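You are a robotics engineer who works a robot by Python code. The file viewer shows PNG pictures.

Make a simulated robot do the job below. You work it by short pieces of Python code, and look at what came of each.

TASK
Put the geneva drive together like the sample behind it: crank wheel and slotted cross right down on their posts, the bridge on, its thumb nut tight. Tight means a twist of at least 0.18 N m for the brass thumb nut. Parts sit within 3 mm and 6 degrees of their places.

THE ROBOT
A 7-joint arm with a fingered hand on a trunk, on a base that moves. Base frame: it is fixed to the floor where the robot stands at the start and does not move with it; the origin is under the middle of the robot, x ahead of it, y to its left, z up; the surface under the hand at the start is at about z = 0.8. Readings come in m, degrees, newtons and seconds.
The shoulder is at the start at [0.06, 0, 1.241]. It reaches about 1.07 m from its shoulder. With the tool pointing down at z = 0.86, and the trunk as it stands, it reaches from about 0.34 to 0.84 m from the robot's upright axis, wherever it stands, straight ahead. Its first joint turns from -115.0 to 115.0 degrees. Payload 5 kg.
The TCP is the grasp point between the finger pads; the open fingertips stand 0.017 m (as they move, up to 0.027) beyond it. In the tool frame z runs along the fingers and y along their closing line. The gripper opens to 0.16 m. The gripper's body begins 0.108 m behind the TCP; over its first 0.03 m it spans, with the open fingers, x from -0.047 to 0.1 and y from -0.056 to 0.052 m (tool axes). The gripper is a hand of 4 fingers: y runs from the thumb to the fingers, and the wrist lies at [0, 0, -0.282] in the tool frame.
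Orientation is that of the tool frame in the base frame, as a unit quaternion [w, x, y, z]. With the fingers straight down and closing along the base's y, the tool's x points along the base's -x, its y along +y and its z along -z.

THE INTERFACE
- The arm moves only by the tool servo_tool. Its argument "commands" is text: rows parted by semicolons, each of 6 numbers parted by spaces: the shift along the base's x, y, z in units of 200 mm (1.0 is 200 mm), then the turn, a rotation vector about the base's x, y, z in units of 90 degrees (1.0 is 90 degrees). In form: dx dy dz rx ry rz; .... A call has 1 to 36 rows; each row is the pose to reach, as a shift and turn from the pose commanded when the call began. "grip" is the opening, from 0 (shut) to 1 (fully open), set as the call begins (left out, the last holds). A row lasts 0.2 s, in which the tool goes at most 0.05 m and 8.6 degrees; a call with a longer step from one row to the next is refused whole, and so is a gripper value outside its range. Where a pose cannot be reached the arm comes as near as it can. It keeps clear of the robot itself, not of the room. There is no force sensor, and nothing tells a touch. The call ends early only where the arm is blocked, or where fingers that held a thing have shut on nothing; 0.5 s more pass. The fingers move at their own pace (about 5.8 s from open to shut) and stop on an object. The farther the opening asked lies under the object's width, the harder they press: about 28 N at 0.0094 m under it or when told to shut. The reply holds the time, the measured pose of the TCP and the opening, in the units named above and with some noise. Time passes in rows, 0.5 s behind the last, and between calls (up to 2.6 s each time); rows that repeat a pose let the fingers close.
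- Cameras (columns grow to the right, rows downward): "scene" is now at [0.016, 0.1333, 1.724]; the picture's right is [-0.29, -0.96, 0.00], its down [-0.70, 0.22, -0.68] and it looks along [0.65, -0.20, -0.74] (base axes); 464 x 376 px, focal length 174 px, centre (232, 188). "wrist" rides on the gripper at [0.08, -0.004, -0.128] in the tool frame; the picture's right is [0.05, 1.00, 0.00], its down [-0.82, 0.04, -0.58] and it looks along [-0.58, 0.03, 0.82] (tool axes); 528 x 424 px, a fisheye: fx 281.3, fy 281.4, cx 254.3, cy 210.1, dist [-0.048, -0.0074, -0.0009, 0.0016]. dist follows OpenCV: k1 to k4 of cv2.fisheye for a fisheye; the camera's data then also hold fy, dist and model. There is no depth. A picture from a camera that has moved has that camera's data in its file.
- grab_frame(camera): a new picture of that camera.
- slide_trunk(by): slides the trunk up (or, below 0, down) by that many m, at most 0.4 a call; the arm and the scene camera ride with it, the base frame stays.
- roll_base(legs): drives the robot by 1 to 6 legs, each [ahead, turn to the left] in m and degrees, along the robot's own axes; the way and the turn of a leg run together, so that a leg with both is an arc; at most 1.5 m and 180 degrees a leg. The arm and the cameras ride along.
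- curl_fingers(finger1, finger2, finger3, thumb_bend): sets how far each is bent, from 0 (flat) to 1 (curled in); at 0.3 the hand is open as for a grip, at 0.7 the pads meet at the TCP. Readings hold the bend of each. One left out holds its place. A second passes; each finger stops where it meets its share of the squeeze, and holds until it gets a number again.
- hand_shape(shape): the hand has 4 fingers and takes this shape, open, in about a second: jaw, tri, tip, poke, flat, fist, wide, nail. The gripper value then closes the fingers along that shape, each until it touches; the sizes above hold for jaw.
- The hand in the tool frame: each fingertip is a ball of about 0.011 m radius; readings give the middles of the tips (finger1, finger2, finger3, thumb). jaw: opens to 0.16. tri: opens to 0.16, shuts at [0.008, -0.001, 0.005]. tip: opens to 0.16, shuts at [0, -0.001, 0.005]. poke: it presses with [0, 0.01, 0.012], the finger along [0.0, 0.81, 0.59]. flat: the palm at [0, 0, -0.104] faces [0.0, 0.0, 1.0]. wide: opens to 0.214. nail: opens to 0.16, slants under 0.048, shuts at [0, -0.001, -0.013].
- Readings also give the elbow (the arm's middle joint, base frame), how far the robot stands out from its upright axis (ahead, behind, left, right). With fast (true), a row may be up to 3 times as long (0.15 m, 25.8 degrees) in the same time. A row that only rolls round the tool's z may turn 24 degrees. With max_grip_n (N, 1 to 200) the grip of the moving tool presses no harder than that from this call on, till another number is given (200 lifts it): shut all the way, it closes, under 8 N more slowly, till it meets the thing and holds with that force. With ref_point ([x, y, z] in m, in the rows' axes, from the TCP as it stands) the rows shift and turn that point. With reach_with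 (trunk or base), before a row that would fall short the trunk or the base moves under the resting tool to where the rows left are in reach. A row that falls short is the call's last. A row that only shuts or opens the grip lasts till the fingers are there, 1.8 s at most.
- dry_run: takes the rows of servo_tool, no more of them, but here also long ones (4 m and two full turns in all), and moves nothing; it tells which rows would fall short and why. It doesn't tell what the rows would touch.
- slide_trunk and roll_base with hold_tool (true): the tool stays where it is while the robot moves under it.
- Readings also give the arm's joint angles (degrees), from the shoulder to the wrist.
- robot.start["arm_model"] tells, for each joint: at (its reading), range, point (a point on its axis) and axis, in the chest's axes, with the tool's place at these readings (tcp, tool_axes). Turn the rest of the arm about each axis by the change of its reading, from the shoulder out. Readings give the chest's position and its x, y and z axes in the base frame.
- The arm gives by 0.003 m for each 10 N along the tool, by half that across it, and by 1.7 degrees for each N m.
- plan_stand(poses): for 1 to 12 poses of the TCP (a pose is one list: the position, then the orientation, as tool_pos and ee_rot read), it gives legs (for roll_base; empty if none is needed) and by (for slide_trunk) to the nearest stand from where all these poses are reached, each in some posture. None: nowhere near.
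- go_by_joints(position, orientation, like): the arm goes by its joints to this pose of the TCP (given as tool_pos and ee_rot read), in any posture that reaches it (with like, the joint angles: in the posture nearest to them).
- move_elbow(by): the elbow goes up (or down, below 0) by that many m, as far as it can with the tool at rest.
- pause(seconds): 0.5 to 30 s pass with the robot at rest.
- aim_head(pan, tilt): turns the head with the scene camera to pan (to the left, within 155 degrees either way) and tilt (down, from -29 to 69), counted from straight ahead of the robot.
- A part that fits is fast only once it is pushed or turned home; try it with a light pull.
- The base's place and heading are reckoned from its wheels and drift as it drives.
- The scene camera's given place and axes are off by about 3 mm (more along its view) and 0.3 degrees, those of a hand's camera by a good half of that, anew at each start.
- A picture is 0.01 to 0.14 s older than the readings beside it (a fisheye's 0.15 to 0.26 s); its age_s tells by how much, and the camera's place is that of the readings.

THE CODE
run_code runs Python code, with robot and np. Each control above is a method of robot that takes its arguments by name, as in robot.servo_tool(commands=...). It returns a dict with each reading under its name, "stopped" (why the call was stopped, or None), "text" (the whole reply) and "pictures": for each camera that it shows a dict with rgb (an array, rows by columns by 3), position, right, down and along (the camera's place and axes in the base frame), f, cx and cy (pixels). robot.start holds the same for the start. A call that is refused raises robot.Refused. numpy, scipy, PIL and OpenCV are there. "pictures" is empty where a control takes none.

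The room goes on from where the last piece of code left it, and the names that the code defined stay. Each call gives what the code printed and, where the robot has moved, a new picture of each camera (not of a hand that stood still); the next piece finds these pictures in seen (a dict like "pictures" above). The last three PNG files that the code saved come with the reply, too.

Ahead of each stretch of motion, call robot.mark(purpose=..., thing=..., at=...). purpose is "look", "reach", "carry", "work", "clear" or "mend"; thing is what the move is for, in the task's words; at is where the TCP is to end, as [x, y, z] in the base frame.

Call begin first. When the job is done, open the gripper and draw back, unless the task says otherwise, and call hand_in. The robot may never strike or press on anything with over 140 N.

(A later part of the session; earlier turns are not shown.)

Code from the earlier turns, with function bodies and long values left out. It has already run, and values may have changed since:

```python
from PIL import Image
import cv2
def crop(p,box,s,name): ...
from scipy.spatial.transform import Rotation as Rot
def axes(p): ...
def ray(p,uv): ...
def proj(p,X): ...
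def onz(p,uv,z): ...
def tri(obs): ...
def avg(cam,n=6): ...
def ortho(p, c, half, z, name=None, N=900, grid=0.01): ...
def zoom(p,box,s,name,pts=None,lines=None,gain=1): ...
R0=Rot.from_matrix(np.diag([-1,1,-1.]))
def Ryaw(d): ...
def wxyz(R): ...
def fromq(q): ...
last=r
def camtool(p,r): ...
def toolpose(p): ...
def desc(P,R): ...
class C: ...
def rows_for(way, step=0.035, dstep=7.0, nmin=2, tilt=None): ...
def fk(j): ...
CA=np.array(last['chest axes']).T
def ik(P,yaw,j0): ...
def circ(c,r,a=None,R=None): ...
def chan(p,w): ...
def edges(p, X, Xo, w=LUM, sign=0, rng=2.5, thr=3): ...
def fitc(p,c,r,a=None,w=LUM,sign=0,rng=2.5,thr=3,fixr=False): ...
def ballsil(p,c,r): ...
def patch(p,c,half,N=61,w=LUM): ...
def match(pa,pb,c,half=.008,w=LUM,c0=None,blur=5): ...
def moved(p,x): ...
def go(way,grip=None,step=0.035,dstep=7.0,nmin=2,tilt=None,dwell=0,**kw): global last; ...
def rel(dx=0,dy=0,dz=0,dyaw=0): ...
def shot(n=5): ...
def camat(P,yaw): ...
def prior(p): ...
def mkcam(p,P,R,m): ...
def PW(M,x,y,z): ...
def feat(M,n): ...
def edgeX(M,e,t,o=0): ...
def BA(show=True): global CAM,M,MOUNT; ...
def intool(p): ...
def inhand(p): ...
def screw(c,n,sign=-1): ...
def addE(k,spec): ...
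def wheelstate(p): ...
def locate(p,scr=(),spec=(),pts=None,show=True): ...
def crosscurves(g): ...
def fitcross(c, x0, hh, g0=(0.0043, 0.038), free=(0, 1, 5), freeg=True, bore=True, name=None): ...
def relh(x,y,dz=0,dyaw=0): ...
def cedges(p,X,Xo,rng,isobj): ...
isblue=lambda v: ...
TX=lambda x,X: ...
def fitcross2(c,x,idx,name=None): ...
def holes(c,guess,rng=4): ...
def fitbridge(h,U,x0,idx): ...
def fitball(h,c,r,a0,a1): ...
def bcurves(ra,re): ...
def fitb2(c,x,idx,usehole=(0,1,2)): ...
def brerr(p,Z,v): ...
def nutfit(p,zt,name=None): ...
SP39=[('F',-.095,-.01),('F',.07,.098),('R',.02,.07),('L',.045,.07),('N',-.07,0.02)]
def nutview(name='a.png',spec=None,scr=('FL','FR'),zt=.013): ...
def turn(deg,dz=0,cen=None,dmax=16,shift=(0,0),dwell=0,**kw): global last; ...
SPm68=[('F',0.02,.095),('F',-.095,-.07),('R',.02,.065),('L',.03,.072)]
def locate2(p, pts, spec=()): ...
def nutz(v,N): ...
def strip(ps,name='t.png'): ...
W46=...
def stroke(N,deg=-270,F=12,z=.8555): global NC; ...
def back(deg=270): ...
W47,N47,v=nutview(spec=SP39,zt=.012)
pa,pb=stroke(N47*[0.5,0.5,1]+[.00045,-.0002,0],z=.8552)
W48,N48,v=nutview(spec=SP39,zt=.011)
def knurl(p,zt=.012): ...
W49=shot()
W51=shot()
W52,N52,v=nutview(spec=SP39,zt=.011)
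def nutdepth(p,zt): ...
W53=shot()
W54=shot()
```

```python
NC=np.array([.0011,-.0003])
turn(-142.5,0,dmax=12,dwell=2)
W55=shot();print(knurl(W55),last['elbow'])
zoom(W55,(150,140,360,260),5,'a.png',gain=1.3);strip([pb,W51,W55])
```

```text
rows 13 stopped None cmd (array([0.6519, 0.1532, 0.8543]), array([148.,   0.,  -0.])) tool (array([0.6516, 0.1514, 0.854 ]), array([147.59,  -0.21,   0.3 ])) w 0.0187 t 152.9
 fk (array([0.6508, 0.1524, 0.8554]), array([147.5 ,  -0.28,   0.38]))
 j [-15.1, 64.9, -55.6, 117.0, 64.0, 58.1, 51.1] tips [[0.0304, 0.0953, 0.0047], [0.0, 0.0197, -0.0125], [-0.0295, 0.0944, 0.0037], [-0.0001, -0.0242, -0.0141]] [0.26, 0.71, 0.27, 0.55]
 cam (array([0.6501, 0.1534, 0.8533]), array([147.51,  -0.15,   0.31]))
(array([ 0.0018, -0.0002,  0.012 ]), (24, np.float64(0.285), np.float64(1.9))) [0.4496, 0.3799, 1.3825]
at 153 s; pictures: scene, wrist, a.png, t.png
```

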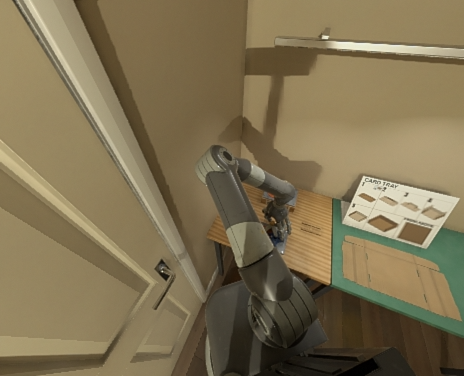

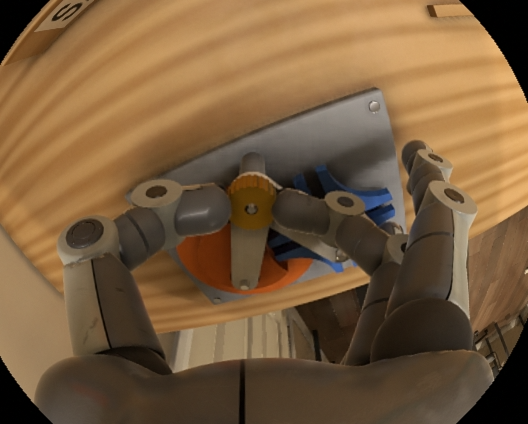

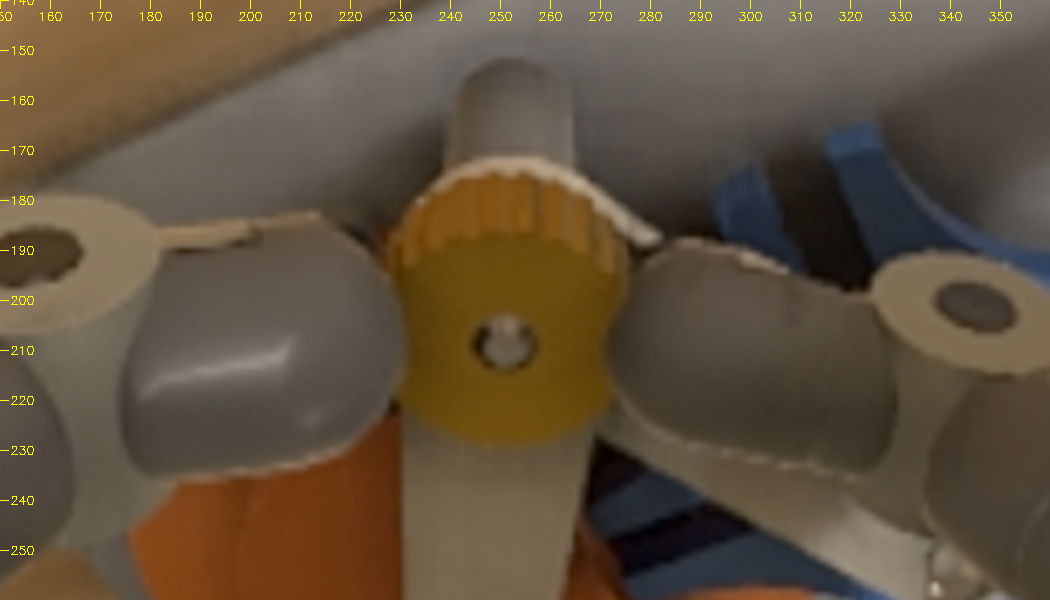

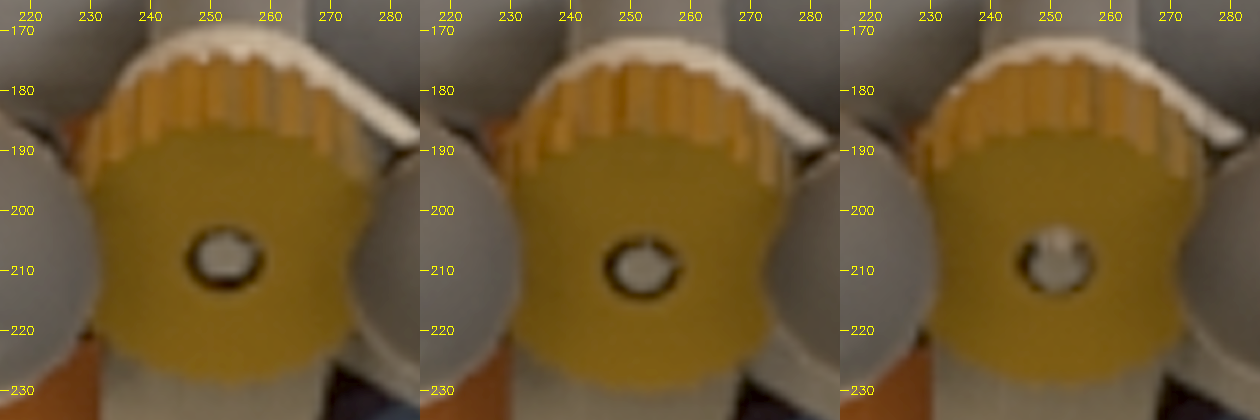

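```python
def knurlb(p,zt=.012,name=None):
    h=inhand(p);N=fitc(h,[0.0012,0,zt],.0033,sign=1,rng=3)[0];a=np.arange(135,225.1,1.)
    rr=np.linspace(.0115,.0145,60)
    uv=np.array([proj(h,circ(N-[0,0,.012],r,a)) for r in rr]).astype(np.float32)
    im=cv2.remap(p['rgb'],uv[...,0],uv[...,1],cv2.INTER_CUBIC)
    y=-im[22:45,:,2].astype(float).mean(0);t=np.radians(a-180)
    A=np.c_[np.cos(24*t),np.sin(24*t),t*0+1,t,t*t];c_=np.linalg.lstsq(A,y,rcond=None)[0]
    print(np.hypot(*c_[:2]).round(1),(np.degrees(np.arctan2(c_[1],c_[0]))/24).round(1));return cv2.resize(im,(910,180))
Image.fromarray(np.vstack([knurlb(p) for p in(pb,W51,W55)])).save('a.png')
```

```text
19.9 4.9
13.6 6.8
12.3 -6.1
at 153 s; pictures: a.png
```

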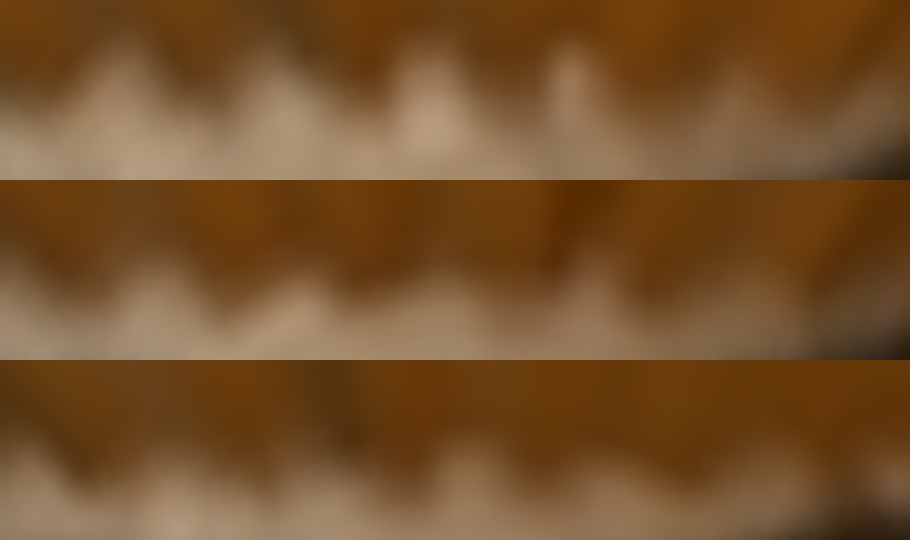

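```python
back(270)
W56,N56,v=nutview(spec=SP39,zt=.011);N=nutdepth(W56,.011);print(nutz(v,N),knurl(W56))
so=(v['R']*R0.inv()).inv().apply(feat(M,'S')-v['P'])
NC=np.array([.0009,-.0003])
go([relh(.7*(so[0]-NC[0]),.7*(so[1]-NC[1]),.854-C.p[2])],nmin=1,grip=0.0,max_grip_n=20,dwell=4)
W57=shot();print(knurl(W57))
turn(-127.5,0,dmax=12,dwell=2)
W58=shot();print(knurl(W58))
zoom(W57,(150,140,360,260),5,'a.png',gain=1.3);zoom(W58,(150,140,360,260),5,'b.png',gain=1.3)
```

```text
rows 1 stopped None cmd (array([0.6519, 0.1532, 0.8543]), array([148.,   0.,  -0.])) tool (array([0.652 , 0.1538, 0.8539]), array([147.95,  -0.17,   0.19])) w 0.0339 t 154.5
 fk (array([0.6509, 0.1518, 0.8555]), array([147.91,  -0.18,   0.19]))
 j [-15.1, 64.9, -55.6, 116.9, 63.7, 58.0, 51.0] tips [[0.0305, 0.1207, -0.0123], [0.0004, 0.0271, -0.0118], [-0.0305, 0.1241, -0.0138], [-0.0001, -0.0307, -0.015]] [0.03, 0.66, 0.02, 0.51] chest [0.1396, 0.0942, 1.2399]
rows 13 stopped None cmd (array([0.6503, 0.1533, 0.8548]), array([58.,  0., -0.])) tool (array([0.6496, 0.1525, 0.8543]), array([58.41,  0.  , -0.  ])) w 0.0338 t 157.6
 fk (array([0.6496, 0.1524, 0.8556]), array([58.42, -0.14, -0.07]))
 j [30.5, 43.6, -0.8, 117.1, -4.2, 22.2, -152.0] tips [[0.03, 0.1161, -0.007], [0.0004, 0.0271, -0.0118], [-0.0297, 0.1252, -0.0142], [-0.0001, -0.0307, -0.015]] [0.08, 0.66, 0.01, 0.51]
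 cam (array([0.6499, 0.1541, 0.8568]), array([58.25, -0.09, -0.03]))
hole (array([0.0025, 0.0002, 0.011 ]), np.float64(0.003171431328824303), 0.46, 60)
loc (array([0.6505, 0.1513, 0.855 ]), array([58.02, -0.07, -0.05])) {'FL': [0.2, -0.6], 'FR': [0.7, 0.2]} [('F', 0.04), ('F', 0.18), ('R', 0.11), ('L', 0.03), ('N', -0.01)]
stud in hand [0.0018 0.0003 0.0117]
stud above top (mm) by far/near rim: [np.float64(0.62), np.float64(1.28), np.float64(0.59), np.float64(1.25)]
(np.float64(0.8661514808233507), array([0.2568, 0.004 ])) (array([0.0017, 0.0002, 0.012 ]), (24, np.float64(0.126), np.float64(-7.4)))
rows 1 stopped None cmd (array([0.6503, 0.154 , 0.854 ]), array([58.,  0., -0.])) tool (array([0.6494, 0.1541, 0.8543]), array([58.15, -0.16, -0.04])) w 0.0202 t 159.1
 fk (array([0.6493, 0.153 , 0.8553]), array([58.25, -0.22, -0.12]))
 j [30.3, 43.6, -0.9, 117.2, -4.1, 22.0, -151.7] tips [[0.0303, 0.1107, -0.0018], [-0.0007, 0.0192, -0.0122], [-0.0296, 0.1118, -0.0055], [0.0, -0.0238, -0.0146]] [0.14, 0.71, 0.13, 0.55] chest [0.1383, 0.095, 1.2418]
 cam (array([0.6505, 0.1543, 0.8539]), array([58.16, -0.21, -0.13]))
(array([ 0.0013, -0.0007,  0.012 ]), (24, np.float64(0.255), np.float64(-6.8)))
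rows 12 stopped None cmd (array([0.651 , 0.1556, 0.854 ]), array([-69.5,   0. ,  -0. ])) tool (array([0.6508, 0.1554, 0.8544]), array([-69.13,   0.13,  -0.19])) w 0.0196 t 162.0
 fk (array([0.6505, 0.1547, 0.856 ]), array([-69.3 ,   0.21,  -0.16]))
 j [5.7, 48.5, -29.0, 116.6, 41.6, 32.6, -66.9] tips [[0.0305, 0.1001, 0.0032], [-0.0007, 0.0192, -0.0122], [-0.0302, 0.0945, 0.0054], [0.0005, -0.0233, -0.0145]] [0.22, 0.71, 0.27, 0.55]
 cam (array([0.6515, 0.1558, 0.8558]), array([-69.31,   0.27,  -0.16]))
(array([ 0.0015, -0.0003,  0.012 ]), (24, np.float64(0.232), np.float64(1.9)))
at 162 s; pictures: scene, wrist, a.png, b.png
```

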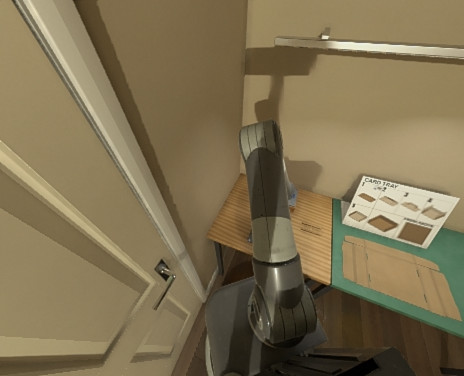

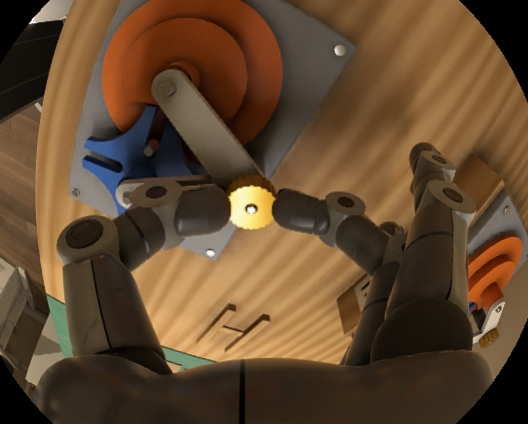

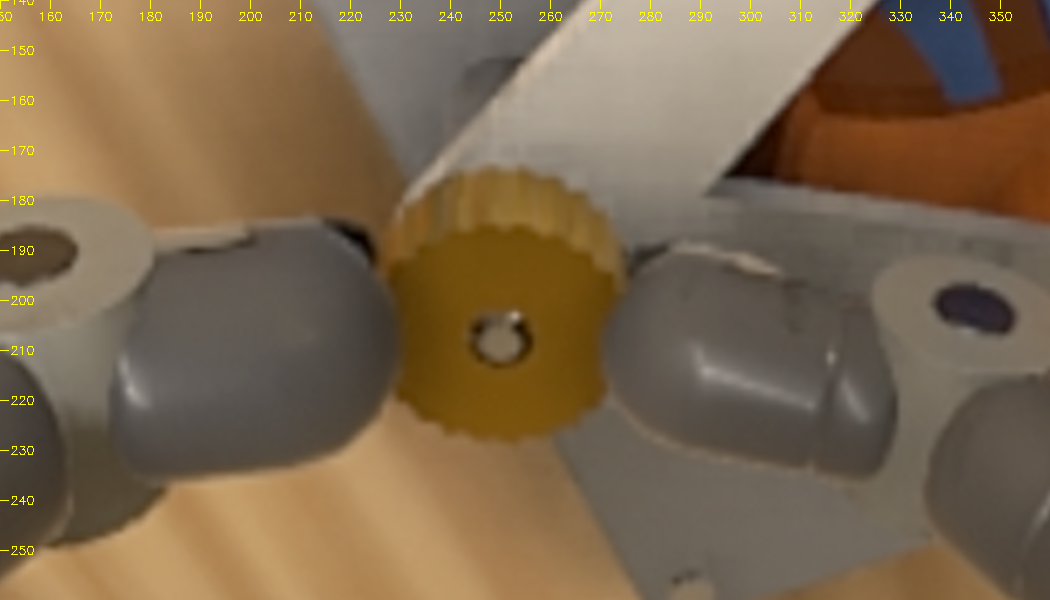

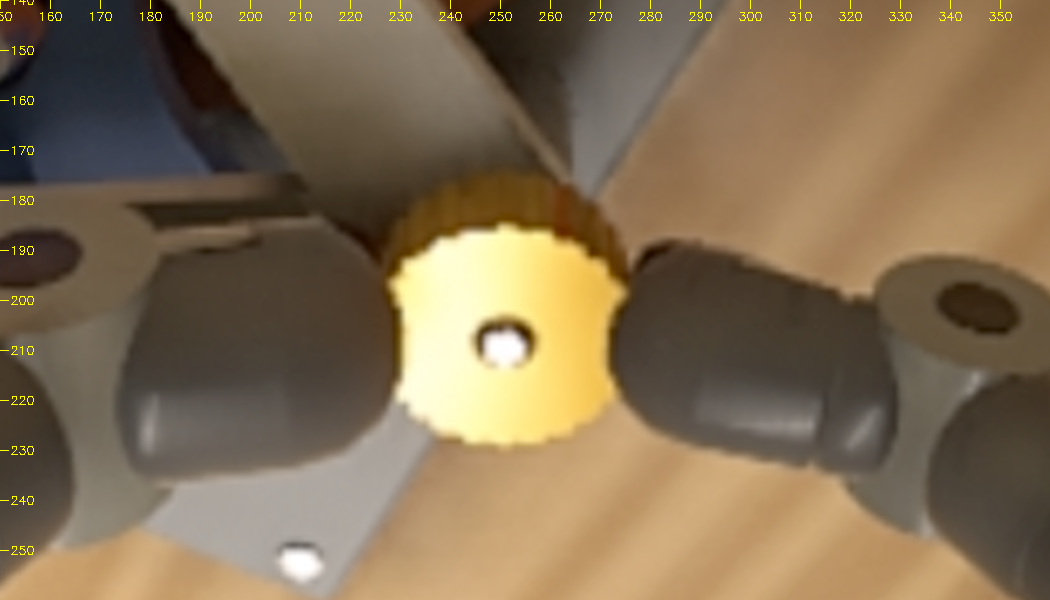

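```python
turn(-20,-.0002,dmax=5,dwell=2,grip=0.0,max_grip_n=28)
W59=shot();print(knurl(W59))
for p in (W58,W59):
    v=locate(p,('FL','FR','NR'),SPm68);print('world phase',(knurl(p)[1][2]+desc(v['P'],v['R'])[1][0])%15)
zoom(W59,(150,140,360,260),5,'a.png',gain=1.3);strip([W54,W58,W59])
```

```text
rows 5 stopped None cmd (array([0.6513, 0.1555, 0.8538]), array([-89.5,   0. ,  -0. ])) tool (array([0.652 , 0.1582, 0.8545]), array([-89.03,   0.08,  -0.08])) w 0.0188 t 163.5
 fk (array([0.6513, 0.1575, 0.8561]), array([-89.01,   0.13,  -0.03]))
 j [2.0, 50.1, -33.1, 116.5, 46.2, 35.5, -51.6] tips [[0.0296, 0.0962, 0.0047], [-0.0007, 0.0192, -0.0122], [-0.0302, 0.0945, 0.0054], [0.0005, -0.0233, -0.0145]] [0.26, 0.71, 0.27, 0.55]
 cam (array([0.6531, 0.1583, 0.8554]), array([-89.23,   0.15,  -0.12]))
(array([-0.007 ,  0.0006,  0.012 ]), (32, np.float64(0.286), np.float64(-4.3)))
loc (array([0.6509, 0.1553, 0.855 ]), array([-69.24,   0.22,  -0.2 ])) {'FL': [-0.7, -0.1], 'FR': [-0.3, -0.5], 'NR': [-0.4, -0.1]} [('F', 0.17), ('F', 0.18), ('R', -0.05), ('L', -0.03)]
world phase 7.660000000000011
loc (array([0.6517, 0.1581, 0.8551]), array([-89.09,   0.17,  -0.02])) {'FL': [-0.3, -0.2], 'FR': [-1.0, -0.0], 'NR': [0.5, 0.8]} [('F', 0.21), ('F', -0.12), ('R', -0.07), ('L', -0.07)]
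world phase 11.61
at 164 s; pictures: scene, wrist, a.png, t.png
```

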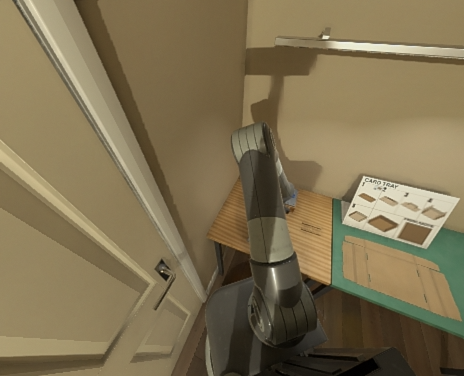

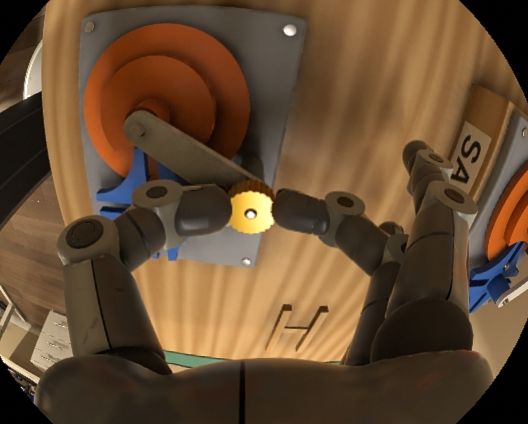

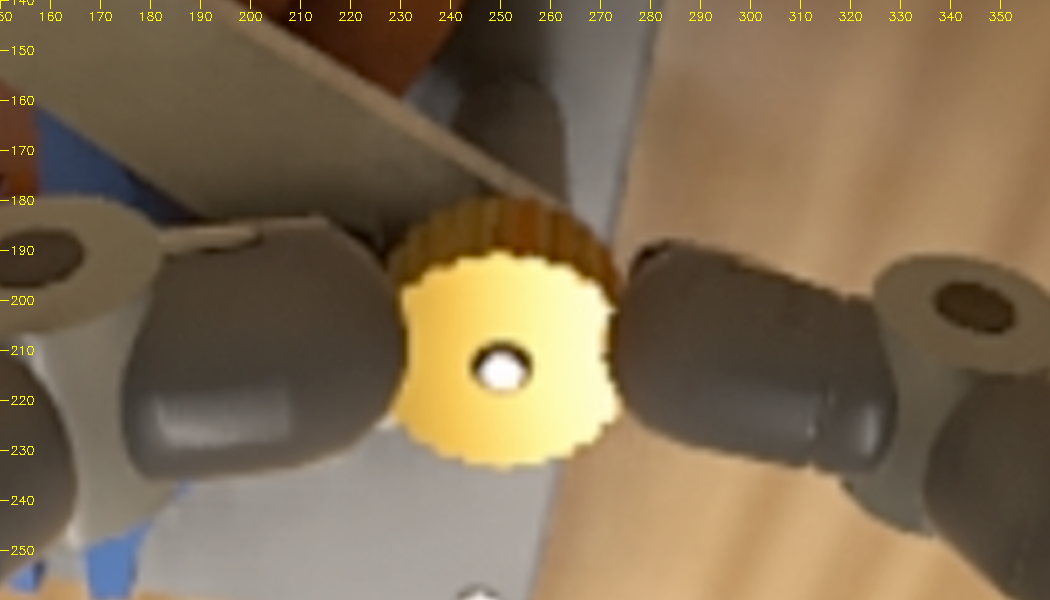

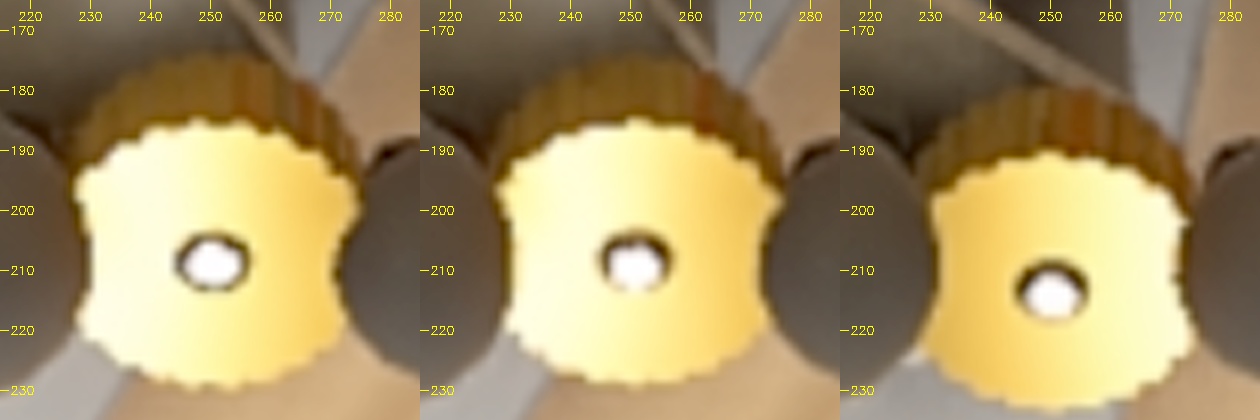

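```python
j0=last['joint angles']
robot.mark(purpose='clear',thing='thumb nut',at=[0.651,0.155,0.854])
go([rel()],nmin=1,grip=0.23,dwell=2)
W60=shot()
SPm90=[('F',0.02,.095),('F',-.095,-.06),('R',.02,.065),('L',-.06,.072),('N',0,.09)]
for p in (W59,W60):
    v=locate(p,('FL','FR','NL'),SPm90);h=inhand(p);so=(v['R']*R0.inv()).inv().apply(feat(M,'S')-v['P']);print(so)
zoom(W60,(150,140,360,260),5,'a.png',gain=1.3);strip([W58,W59,W60])
```

```text
rows 1 stopped None cmd (array([0.6513, 0.1555, 0.8538]), array([-89.5,   0. ,  -0. ])) tool (array([0.6513, 0.1564, 0.853 ]), array([-89.19,   0.08,  -0.08])) w 0.0371 t 165.2
 fk (array([0.6501, 0.1551, 0.8555]), array([-89.25,   0.05,  -0.01]))
 j [2.4, 50.0, -32.9, 116.8, 46.6, 35.1, -51.9] tips [[0.0296, 0.1249, -0.0156], [0.0003, 0.0292, -0.0118], [-0.0297, 0.1192, -0.0094], [-0.0008, -0.0306, -0.0141]] [0.01, 0.65, 0.05, 0.5] chest [0.1384, 0.0935, 1.2393]
 cam (array([0.6511, 0.1549, 0.8535]), array([-89.31,   0.16,  -0.15]))
loc (array([0.6517, 0.1584, 0.855 ]), array([-89.2 ,   0.12,  -0.14])) {'FL': [-0.5, -0.1], 'FR': [-0.8, 0.0], 'NL': [0.7, -0.2]} [('F', 0.16), ('F', 0.08), ('R', -0.04), ('L', -0.12), ('N', 0.15)]
[ 0.0054 -0.0006  0.0117]
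loc (array([0.6504, 0.1558, 0.8538]), array([-89.36,   0.13,  -0.16])) {'FL': [-0.6, -0.0], 'FR': [-0.9, -0.1], 'NL': [0.5, -0.0]} [('F', 0.14), ('F', 0.11), ('R', 0.0), ('L', -0.05), ('N', 0.12)]
[0.0028 0.0008 0.0129]
at 165 s; pictures: scene, wrist, a.png, t.png
```

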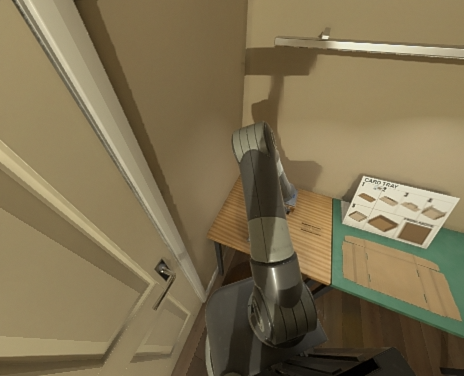

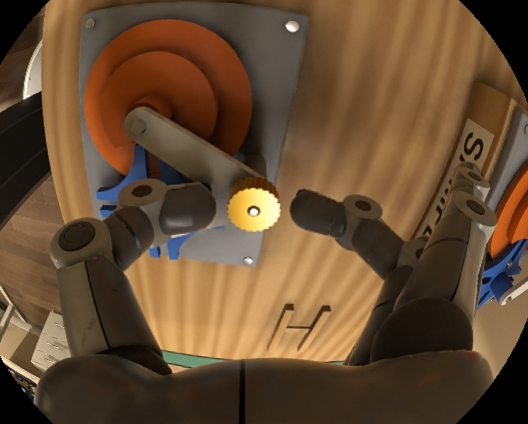

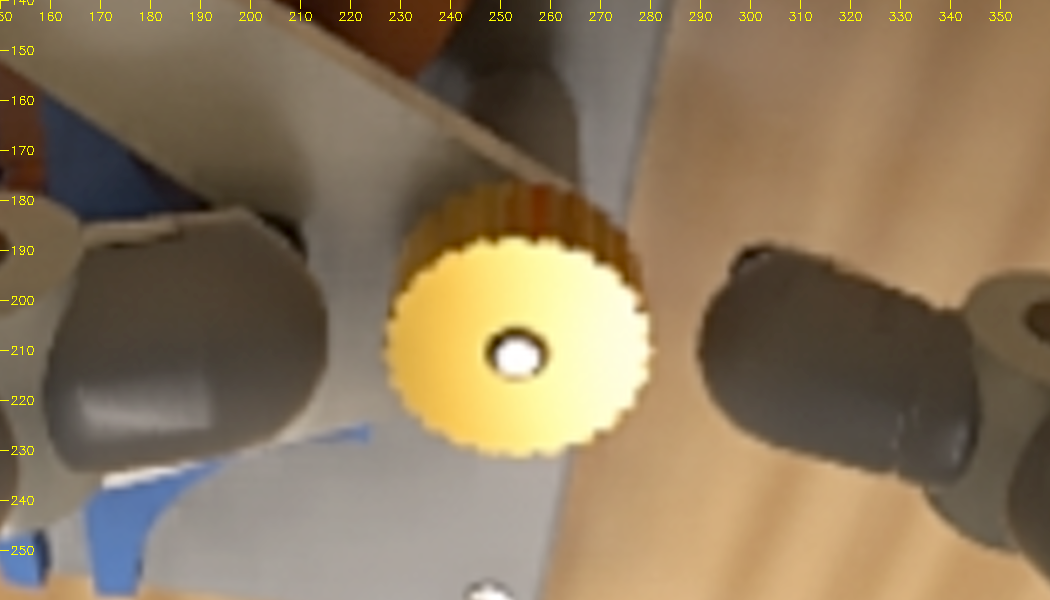

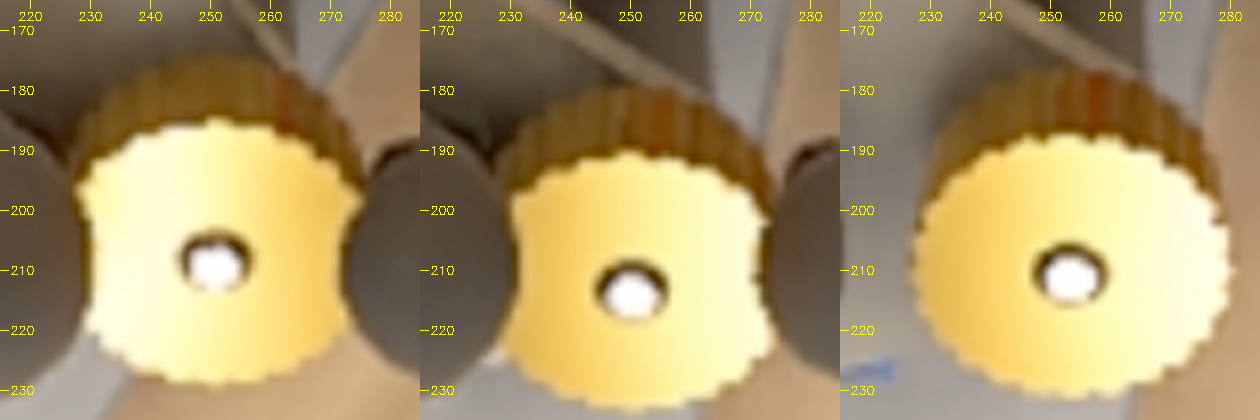

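```python
def phase(p,v):
    c=v['cam'];S=feat(M,'S');N=np.array([S[0],S[1],.8657]);yaw=desc(v['P'],v['R'])[1][0];A_=[];R_=[]
    for a in (yaw+np.arange(-48,48.1,.75),yaw+np.arange(132,228.1,.75)):
        u,n,ok=edges(c,circ(N,.013,a),circ(N,.014,a),w=(.4,.6,0),sign=-1,rng=3,thr=2)
        X=np.array([onz(c,q,N[2]) for q in u])-N;R_+=list(np.hypot(X[:,0],X[:,1])[ok]);A_+=list(np.arctan2(X[:,1],X[:,0])[ok])
    a=np.array(A_);A=np.c_[np.cos(24*a),np.sin(24*a),a*0+1,np.cos(a),np.sin(a)];k=np.linalg.lstsq(A,np.array(R_),rcond=None)[0]
    return round(np.hypot(*k[:2])*1000,2),round(np.degrees(np.arctan2(k[1],k[0]))/24%15,2)
def meas(p,spec=SPm90,scr=('FL','FR','NL')):
    v=locate(p,scr,spec,show=False);so=(v['R']*R0.inv()).inv().apply(feat(M,'S')-v['P'])
    cy=desc(*p['cmd'])[1][0];pf,Rf=fk(p['read']['joint angles'])
    ys=[desc(v['P'],v['R'])[1][0],desc(*toolpose(p))[1][0],desc(pf,fromq(p['read']['ee_rot']))[1][0],desc(pf,Rot.from_matrix(CA@Rf))[1][0]]
    print('>>> cmd yaw',cy,'lag',(np.array(ys)-cy).round(2),'mean',(np.mean(ys)-cy).round(2),'nut phase',phase(p,v),'stud',so*1000)
meas(W58,SPm68,('FL','FR','NR'));meas(W59);meas(W60)
robot.mark(purpose='work',thing='thumb nut',at=[0.651,0.153,0.854])
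NC=np.array([.0006,-.0003])
go([relh(.002,.001,.0002)],nmin=1,grip=0.0,max_grip_n=30,dwell=8)
W61=shot();meas(W61)
TW=[]
for i in range(2):
    turn(-5,0,dmax=5,dwell=2);p=shot();meas(p);TW.append(p)
strip([W61]+TW)
```

```text
>>> cmd yaw -69.5 lag [0.26 0.19 0.37 0.2 ] mean 0.25 nut phase (np.float64(0.19), np.float64(7.76)) stud [ 2.2659 -0.5927 11.6231]
>>> cmd yaw -89.5 lag [0.3  0.27 0.47 0.49] mean 0.38 nut phase (np.float64(0.24), np.float64(4.7)) stud [ 5.3873 -0.6137 11.6893]
>>> cmd yaw -89.5 lag [0.14 0.19 0.31 0.25] mean 0.22 nut phase (np.float64(0.25), np.float64(4.85)) stud [ 2.8363  0.7553 12.8792]
rows 1 stopped None cmd (array([0.6523, 0.1536, 0.854 ]), array([-89.5,   0. ,  -0. ])) tool (array([0.6525, 0.1532, 0.8518]), array([-89.27,   0.08,  -0.08])) w 0.019 t 167.5
 fk (array([0.6513, 0.1538, 0.8553]), array([-89.23,   0.04,  -0.  ]))
 j [2.6, 50.1, -32.9, 116.6, 46.5, 35.2, -52.0] tips [[0.0295, 0.1029, 0.0008], [-0.0002, 0.0195, -0.0124], [-0.03, 0.106, -0.0006], [-0.0003, -0.0233, -0.0152]] [0.2, 0.71, 0.16, 0.55] chest [0.1384, 0.0935, 1.2394]
 cam (array([0.6516, 0.1531, 0.854 ]), array([-89.5 ,   0.2 ,  -0.14]))
>>> cmd yaw -89.5 lag [0.09 0.   0.23 0.27] mean 0.15 nut phase (np.float64(0.2), np.float64(5.06)) stud [ 1.1456 -0.4596 12.9514]
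rows 2 stopped None cmd (array([0.6524, 0.1535, 0.854 ]), array([-94.5,   0. ,  -0. ])) tool (array([0.6527, 0.1534, 0.8521]), array([-94.21,   0.08,   0.08])) w 0.0189 t 168.4
 fk (array([0.6511, 0.1532, 0.8546]), array([-94.24,   0.16,   0.02]))
 j [1.2, 51.0, -34.7, 116.5, 48.2, 36.7, -48.9] tips [[0.0295, 0.0993, 0.0033], [-0.0002, 0.0195, -0.0124], [-0.03, 0.106, -0.0006], [-0.0003, -0.0233, -0.0152]] [0.24, 0.71, 0.16, 0.55]
 cam (array([0.6533, 0.154 , 0.8543]), array([-94.31,   0.2 ,   0.05]))
>>> cmd yaw -94.5 lag [0.36 0.19 0.29 0.26] mean 0.28 nut phase (np.float64(0.23), np.float64(5.06)) stud [ 1.05   -0.553  12.7979]
rows 2 stopped None cmd (array([0.6524, 0.1535, 0.854 ]), array([-99.5,   0. ,  -0. ])) tool (array([0.6527, 0.1536, 0.8523]), array([-98.6 ,   0.24,   0.1 ])) w 0.0189 t 169.3
 fk (array([0.6507, 0.1535, 0.8543]), array([-98.76,   0.36,   0.14]))
 j [0.5, 51.5, -35.6, 116.4, 48.9, 37.7, -45.3] tips [[0.0295, 0.0993, 0.0033], [-0.0002, 0.0195, -0.0124], [-0.03, 0.106, -0.0006], [-0.0003, -0.0233, -0.0152]] [0.24, 0.71, 0.16, 0.55]
 cam (array([0.6525, 0.1548, 0.8543]), array([-98.8 ,   0.36,   0.09]))
>>> cmd yaw -99.5 lag [0.77 0.7  0.9  0.74] mean 0.78 nut phase (np.float64(0.19), np.float64(4.03)) stud [ 1.4869 -0.4924 12.5502]
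at 169 s; pictures: scene, wrist, t.png
```

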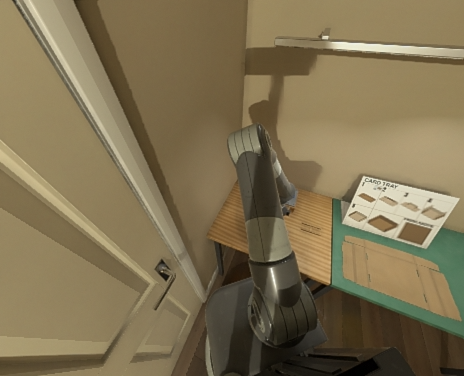

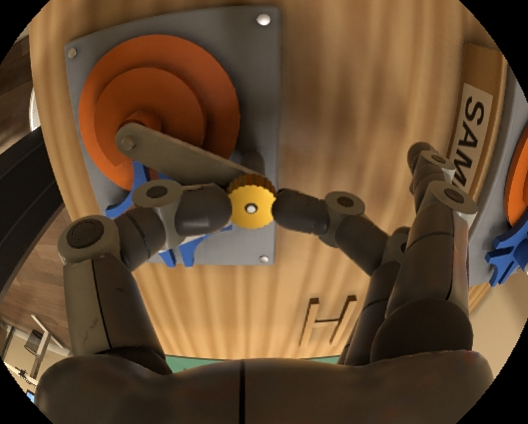

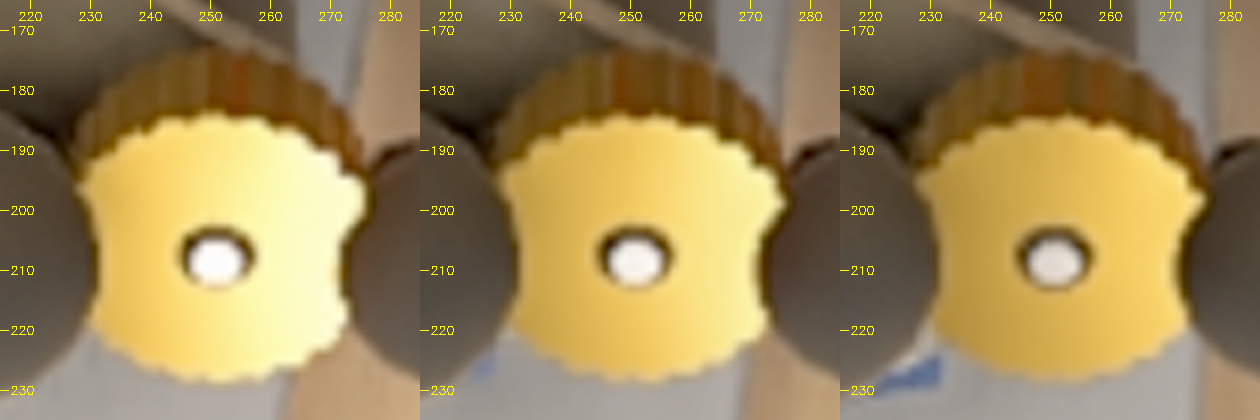

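```python
turn(-8,0,dmax=8,dwell=2);p=shot();meas(p);TW.append(p)
robot.mark(purpose='clear',thing='thumb nut',at=[0.652,0.153,0.854])
go([rel()],nmin=1,grip=0.23,dwell=2)
W62=shot();meas(W62)
zoom(W62,(30,0,330,290),4,'a.png',gain=1.3)
```

```text
rows 2 stopped None cmd (array([0.6525, 0.1534, 0.854 ]), array([-107.5,    0. ,   -0. ])) tool (array([0.6527, 0.1536, 0.8546]), array([-106.83,    0.23,    0.12])) w 0.0186 t 170.2
 fk (array([0.6516, 0.1532, 0.8555]), array([-106.76,    0.11,    0.08]))
 j [-0.9, 52.1, -37.3, 116.5, 50.5, 38.8, -38.9] tips [[0.03, 0.0971, 0.0033], [-0.0002, 0.0195, -0.0124], [-0.03, 0.106, -0.0006], [-0.0003, -0.0233, -0.0152]] [0.24, 0.71, 0.16, 0.55]
 cam (array([0.6531, 0.1533, 0.8536]), array([-106.89,    0.23,    0.1 ]))
>>> cmd yaw -107.5 lag [0.75 0.61 0.67 0.74] mean 0.69 nut phase (np.float64(0.19), np.float64(11.14)) stud [ 1.3065 -0.4461 12.4207]
rows 1 stopped None cmd (array([0.6525, 0.1534, 0.854 ]), array([-107.5,    0. ,   -0. ])) tool (array([0.6533, 0.153 , 0.8532]), array([-107.41,    0.16,    0.02])) w 0.037 t 172.1
 fk (array([0.6509, 0.1523, 0.8539]), array([-107.42,    0.07,   -0.  ]))
 j [-0.9, 52.3, -37.3, 116.6, 51.0, 38.6, -38.6] tips [[0.03, 0.1208, -0.0123], [0.0001, 0.0292, -0.0116], [-0.0298, 0.1235, -0.0126], [-0.0002, -0.0318, -0.0135]] [0.03, 0.65, 0.02, 0.5] chest [0.1389, 0.0944, 1.2417]
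 cam (array([0.6529, 0.1546, 0.8545]), array([-107.62,    0.01,    0.05]))
>>> cmd yaw -107.5 lag [-0.13 -0.12  0.09  0.08] mean -0.02 nut phase (np.float64(0.17), np.float64(1.32)) stud [ 1.2498 -0.2673 13.1842]
at 172 s; pictures: scene, wrist, a.png
```

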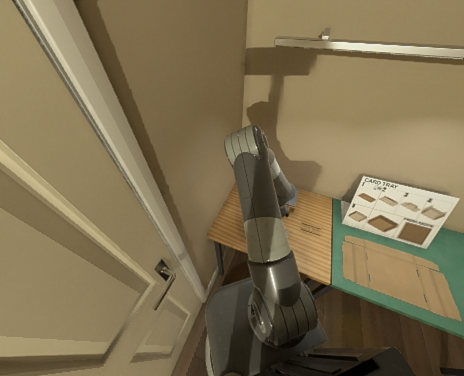

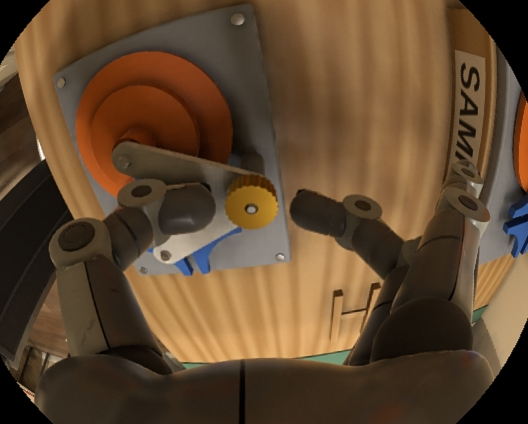

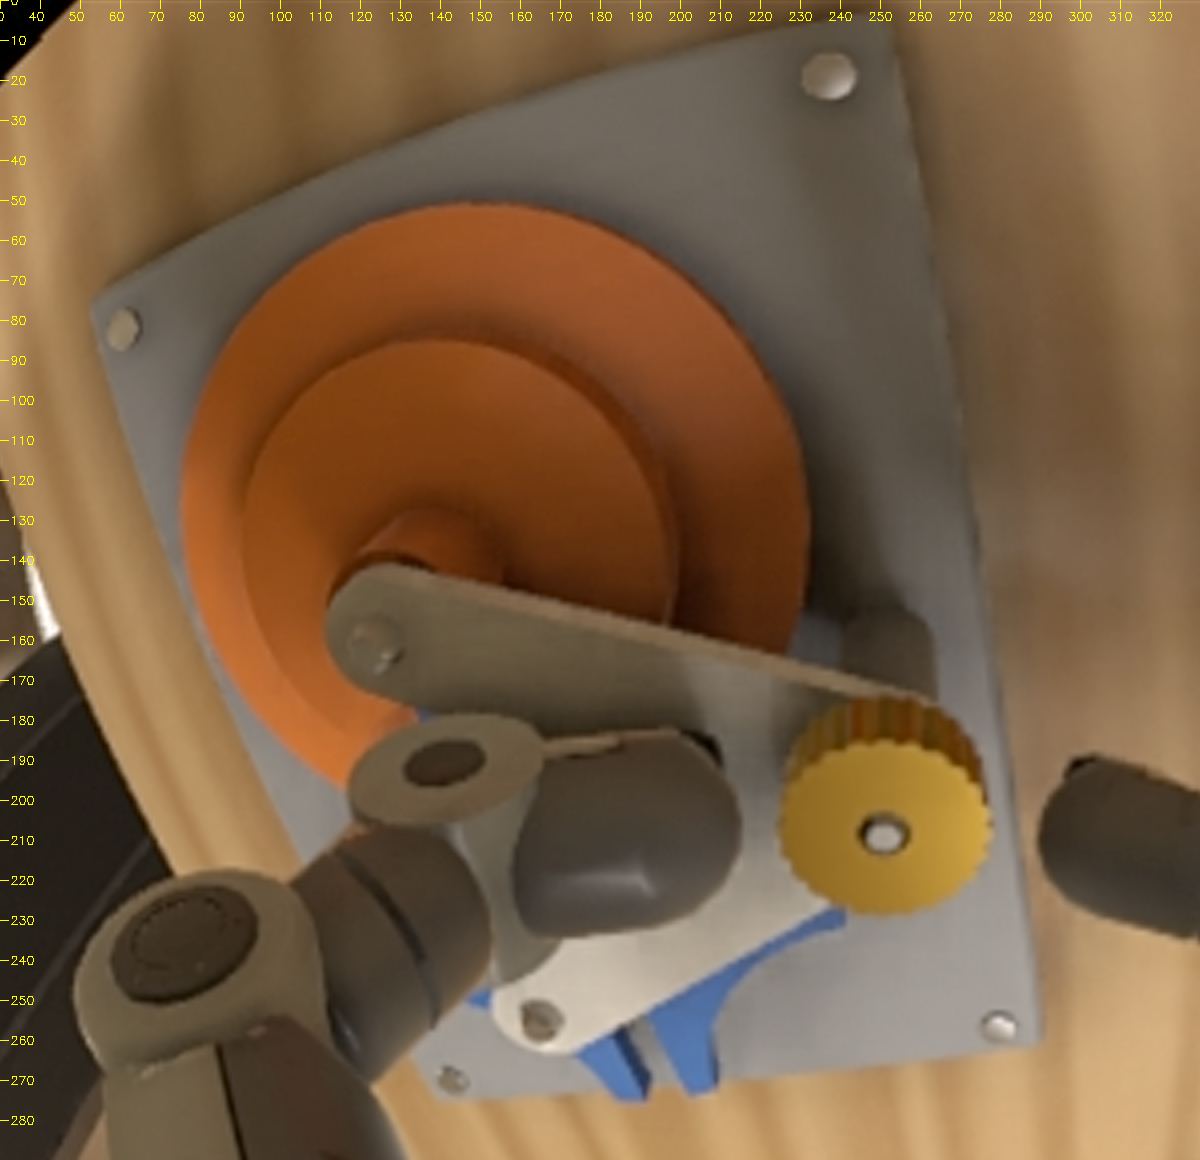

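```python
rowsim=[]
for p in [W60,W61]+TW+[W62]:
    v=locate(p,('FL','FR','NL'),SPm90,show=False);c=v['cam'];S=feat(M,'S');N=np.array([S[0],S[1],.8657])
    N=fitc(c,N,.0033,w=(1,0,-1),sign=1,rng=2)[0]
    ims=[];out=[]
    for a in (np.arange(-140,-55,.5),np.arange(40,125,.5)):
        rr=np.linspace(.011,.015,60);uv=np.array([proj(c,circ(N,r,a)) for r in rr]).astype(np.float32)
        im=cv2.remap(p['rgb'],uv[...,0],uv[...,1],cv2.INTER_CUBIC);ims.append(cv2.resize(im,(600,140)))
        f_=im.astype(float);d=f_[:10].mean((0,1))-f_[-10:].mean((0,1));t=np.radians(a)
        al=((f_[18:45]-f_[-12:].mean(0))@d).mean(0)/((f_[:10].mean(0)-f_[-12:].mean(0))@d)
        A=np.c_[np.cos(24*t),np.sin(24*t),t*0+1,t,t*t];k=np.linalg.lstsq(A,al,rcond=None)[0];out.append((round(np.hypot(*k[:2]),3),round(np.degrees(np.arctan2(k[1],k[0]))/24%15,1)))
    print(out,N);rowsim.append(np.hstack(ims))
Image.fromarray(np.vstack(rowsim)).save('a.png');strip(TW[1:]+[W62])
```

```text
[(np.float64(0.106), np.float64(5.8)), (np.float64(0.137), np.float64(4.1))] [0.6512 0.1532 0.8657]
[(np.float64(0.088), np.float64(5.9)), (np.float64(0.149), np.float64(4.2))] [0.6512 0.1534 0.8657]
[(np.float64(0.07), np.float64(5.4)), (np.float64(0.148), np.float64(4.3))] [0.6513 0.1531 0.8657]
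[(np.float64(0.034), np.float64(3.1)), (np.float64(0.144), np.float64(3.0))] [0.6513 0.1533 0.8657]
[(np.float64(0.045), np.float64(14.1)), (np.float64(0.142), np.float64(13.9))] [0.6515 0.1535 0.8657]
[(np.float64(0.046), np.float64(14.3)), (np.float64(0.151), np.float64(0.2))] [0.6512 0.1531 0.8657]
at 172 s; pictures: a.png, t.png
```

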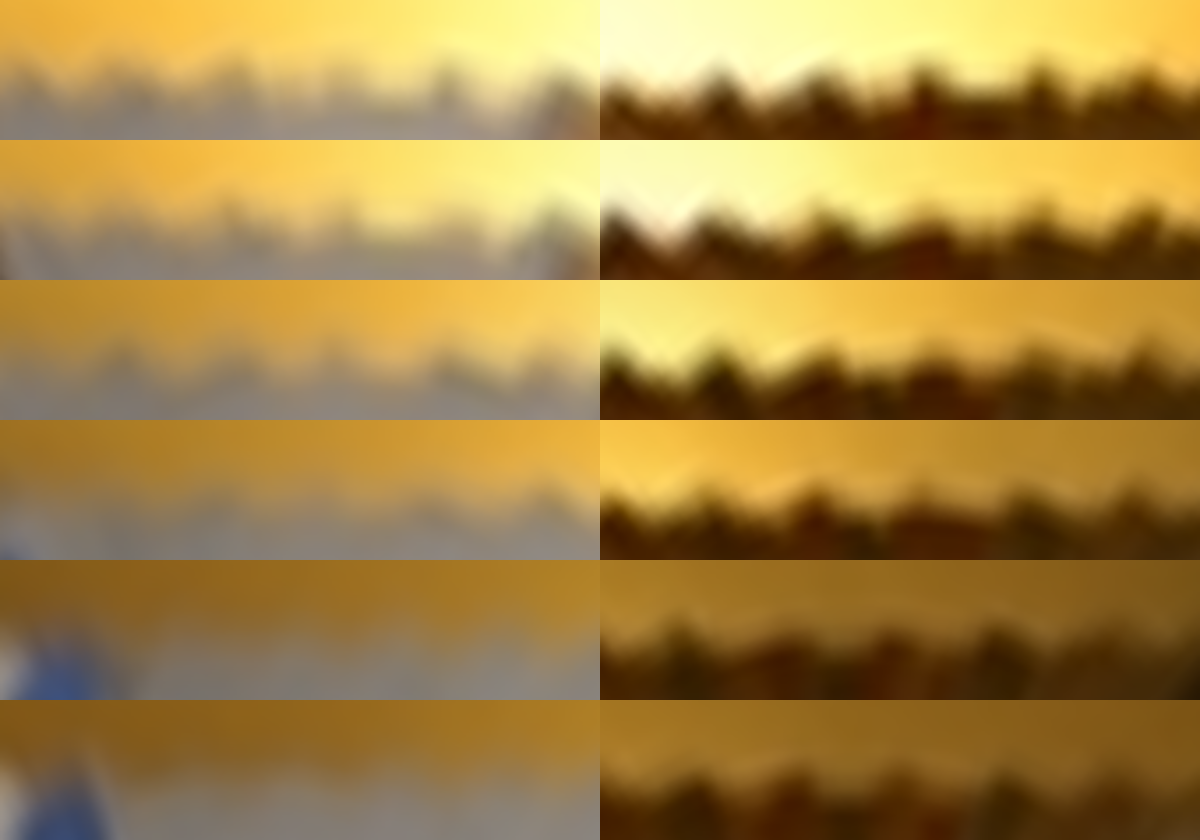

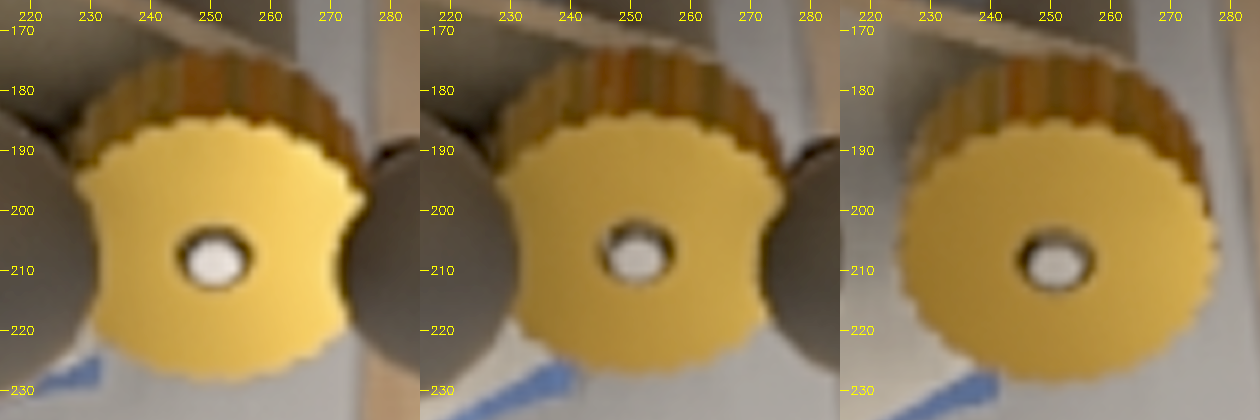

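```python
robot.mark(purpose='clear',thing='thumb nut',at=[0.61,0.13,1.02])
go([rel(0,0,.04),[.61,.13,1.02,C.yaw]],step=.025,dwell=2)
W63=shot();v=locate(W63,('FL','FR','NL','NR'),[('F',-.09,.09),('R',-.02,.02),('L',-.06,.06),('N',-.03,.09)])
c=v['cam'];ortho(c,(.60,.16),.11,.829,'a.png',1000,.01)
Rr=feat(M,'R');x=fitcross(c,[Rr[0],Rr[1],.8287,0,0,np.radians(88)],.019,g0=(.0046,.0381),freeg=False,bore=False);print('cross off by',np.degrees(x[5]-M['phi'])-90,(x[:2]-Rr[:2])*1000)
zoom(c,(150,20,400,220),4.5,'b.png',pts=[PW(M,M['Lx'],M['Ly']-.0495,.831)]+[feat(M,k) for k in'LRS'],gain=1.2)
```

```text
rows 9 stopped None cmd (array([0.61, 0.13, 1.02]), array([-107.5,    0. ,   -0. ])) tool (array([0.6099, 0.1298, 1.0201]), array([-107.41,    0.09,   -0.07])) w 0.037 t 174.5
 fk (array([0.609 , 0.1295, 1.0208]), array([-107.4 ,   -0.03,    0.08]))
 j [-16.0, 30.6, -58.0, 125.7, 25.2, 51.1, -29.6] tips [[0.0294, 0.122, -0.0117], [0.0001, 0.0292, -0.0116], [-0.0297, 0.1221, -0.0121], [-0.0002, -0.0318, -0.0135]] [0.03, 0.65, 0.03, 0.5] chest [0.1388, 0.0944, 1.2415]
 cam (array([0.6096, 0.1302, 1.0215]), array([-107.49,    0.04,    0.07]))
loc (array([0.61  , 0.131 , 1.0209]), array([-107.6 ,    0.06,   -0.06])) {'FL': [-0.2, -0.5], 'FR': [-0.3, -0.4], 'NL': [0.5, -0.4], 'NR': [-1.1, 0.9]} [('F', 0.0), ('R', 0.13), ('L', -0.06), ('N', -0.15)]
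cross [0.5843 0.1233 0.8287] [ 0.      0.     87.8376] [0.0046 0.0381 0.019 ] 0.52 144
cross off by 2.62298380928425 [-0.4356 -0.4938]
at 175 s; pictures: scene, wrist, a.png, b.png
```

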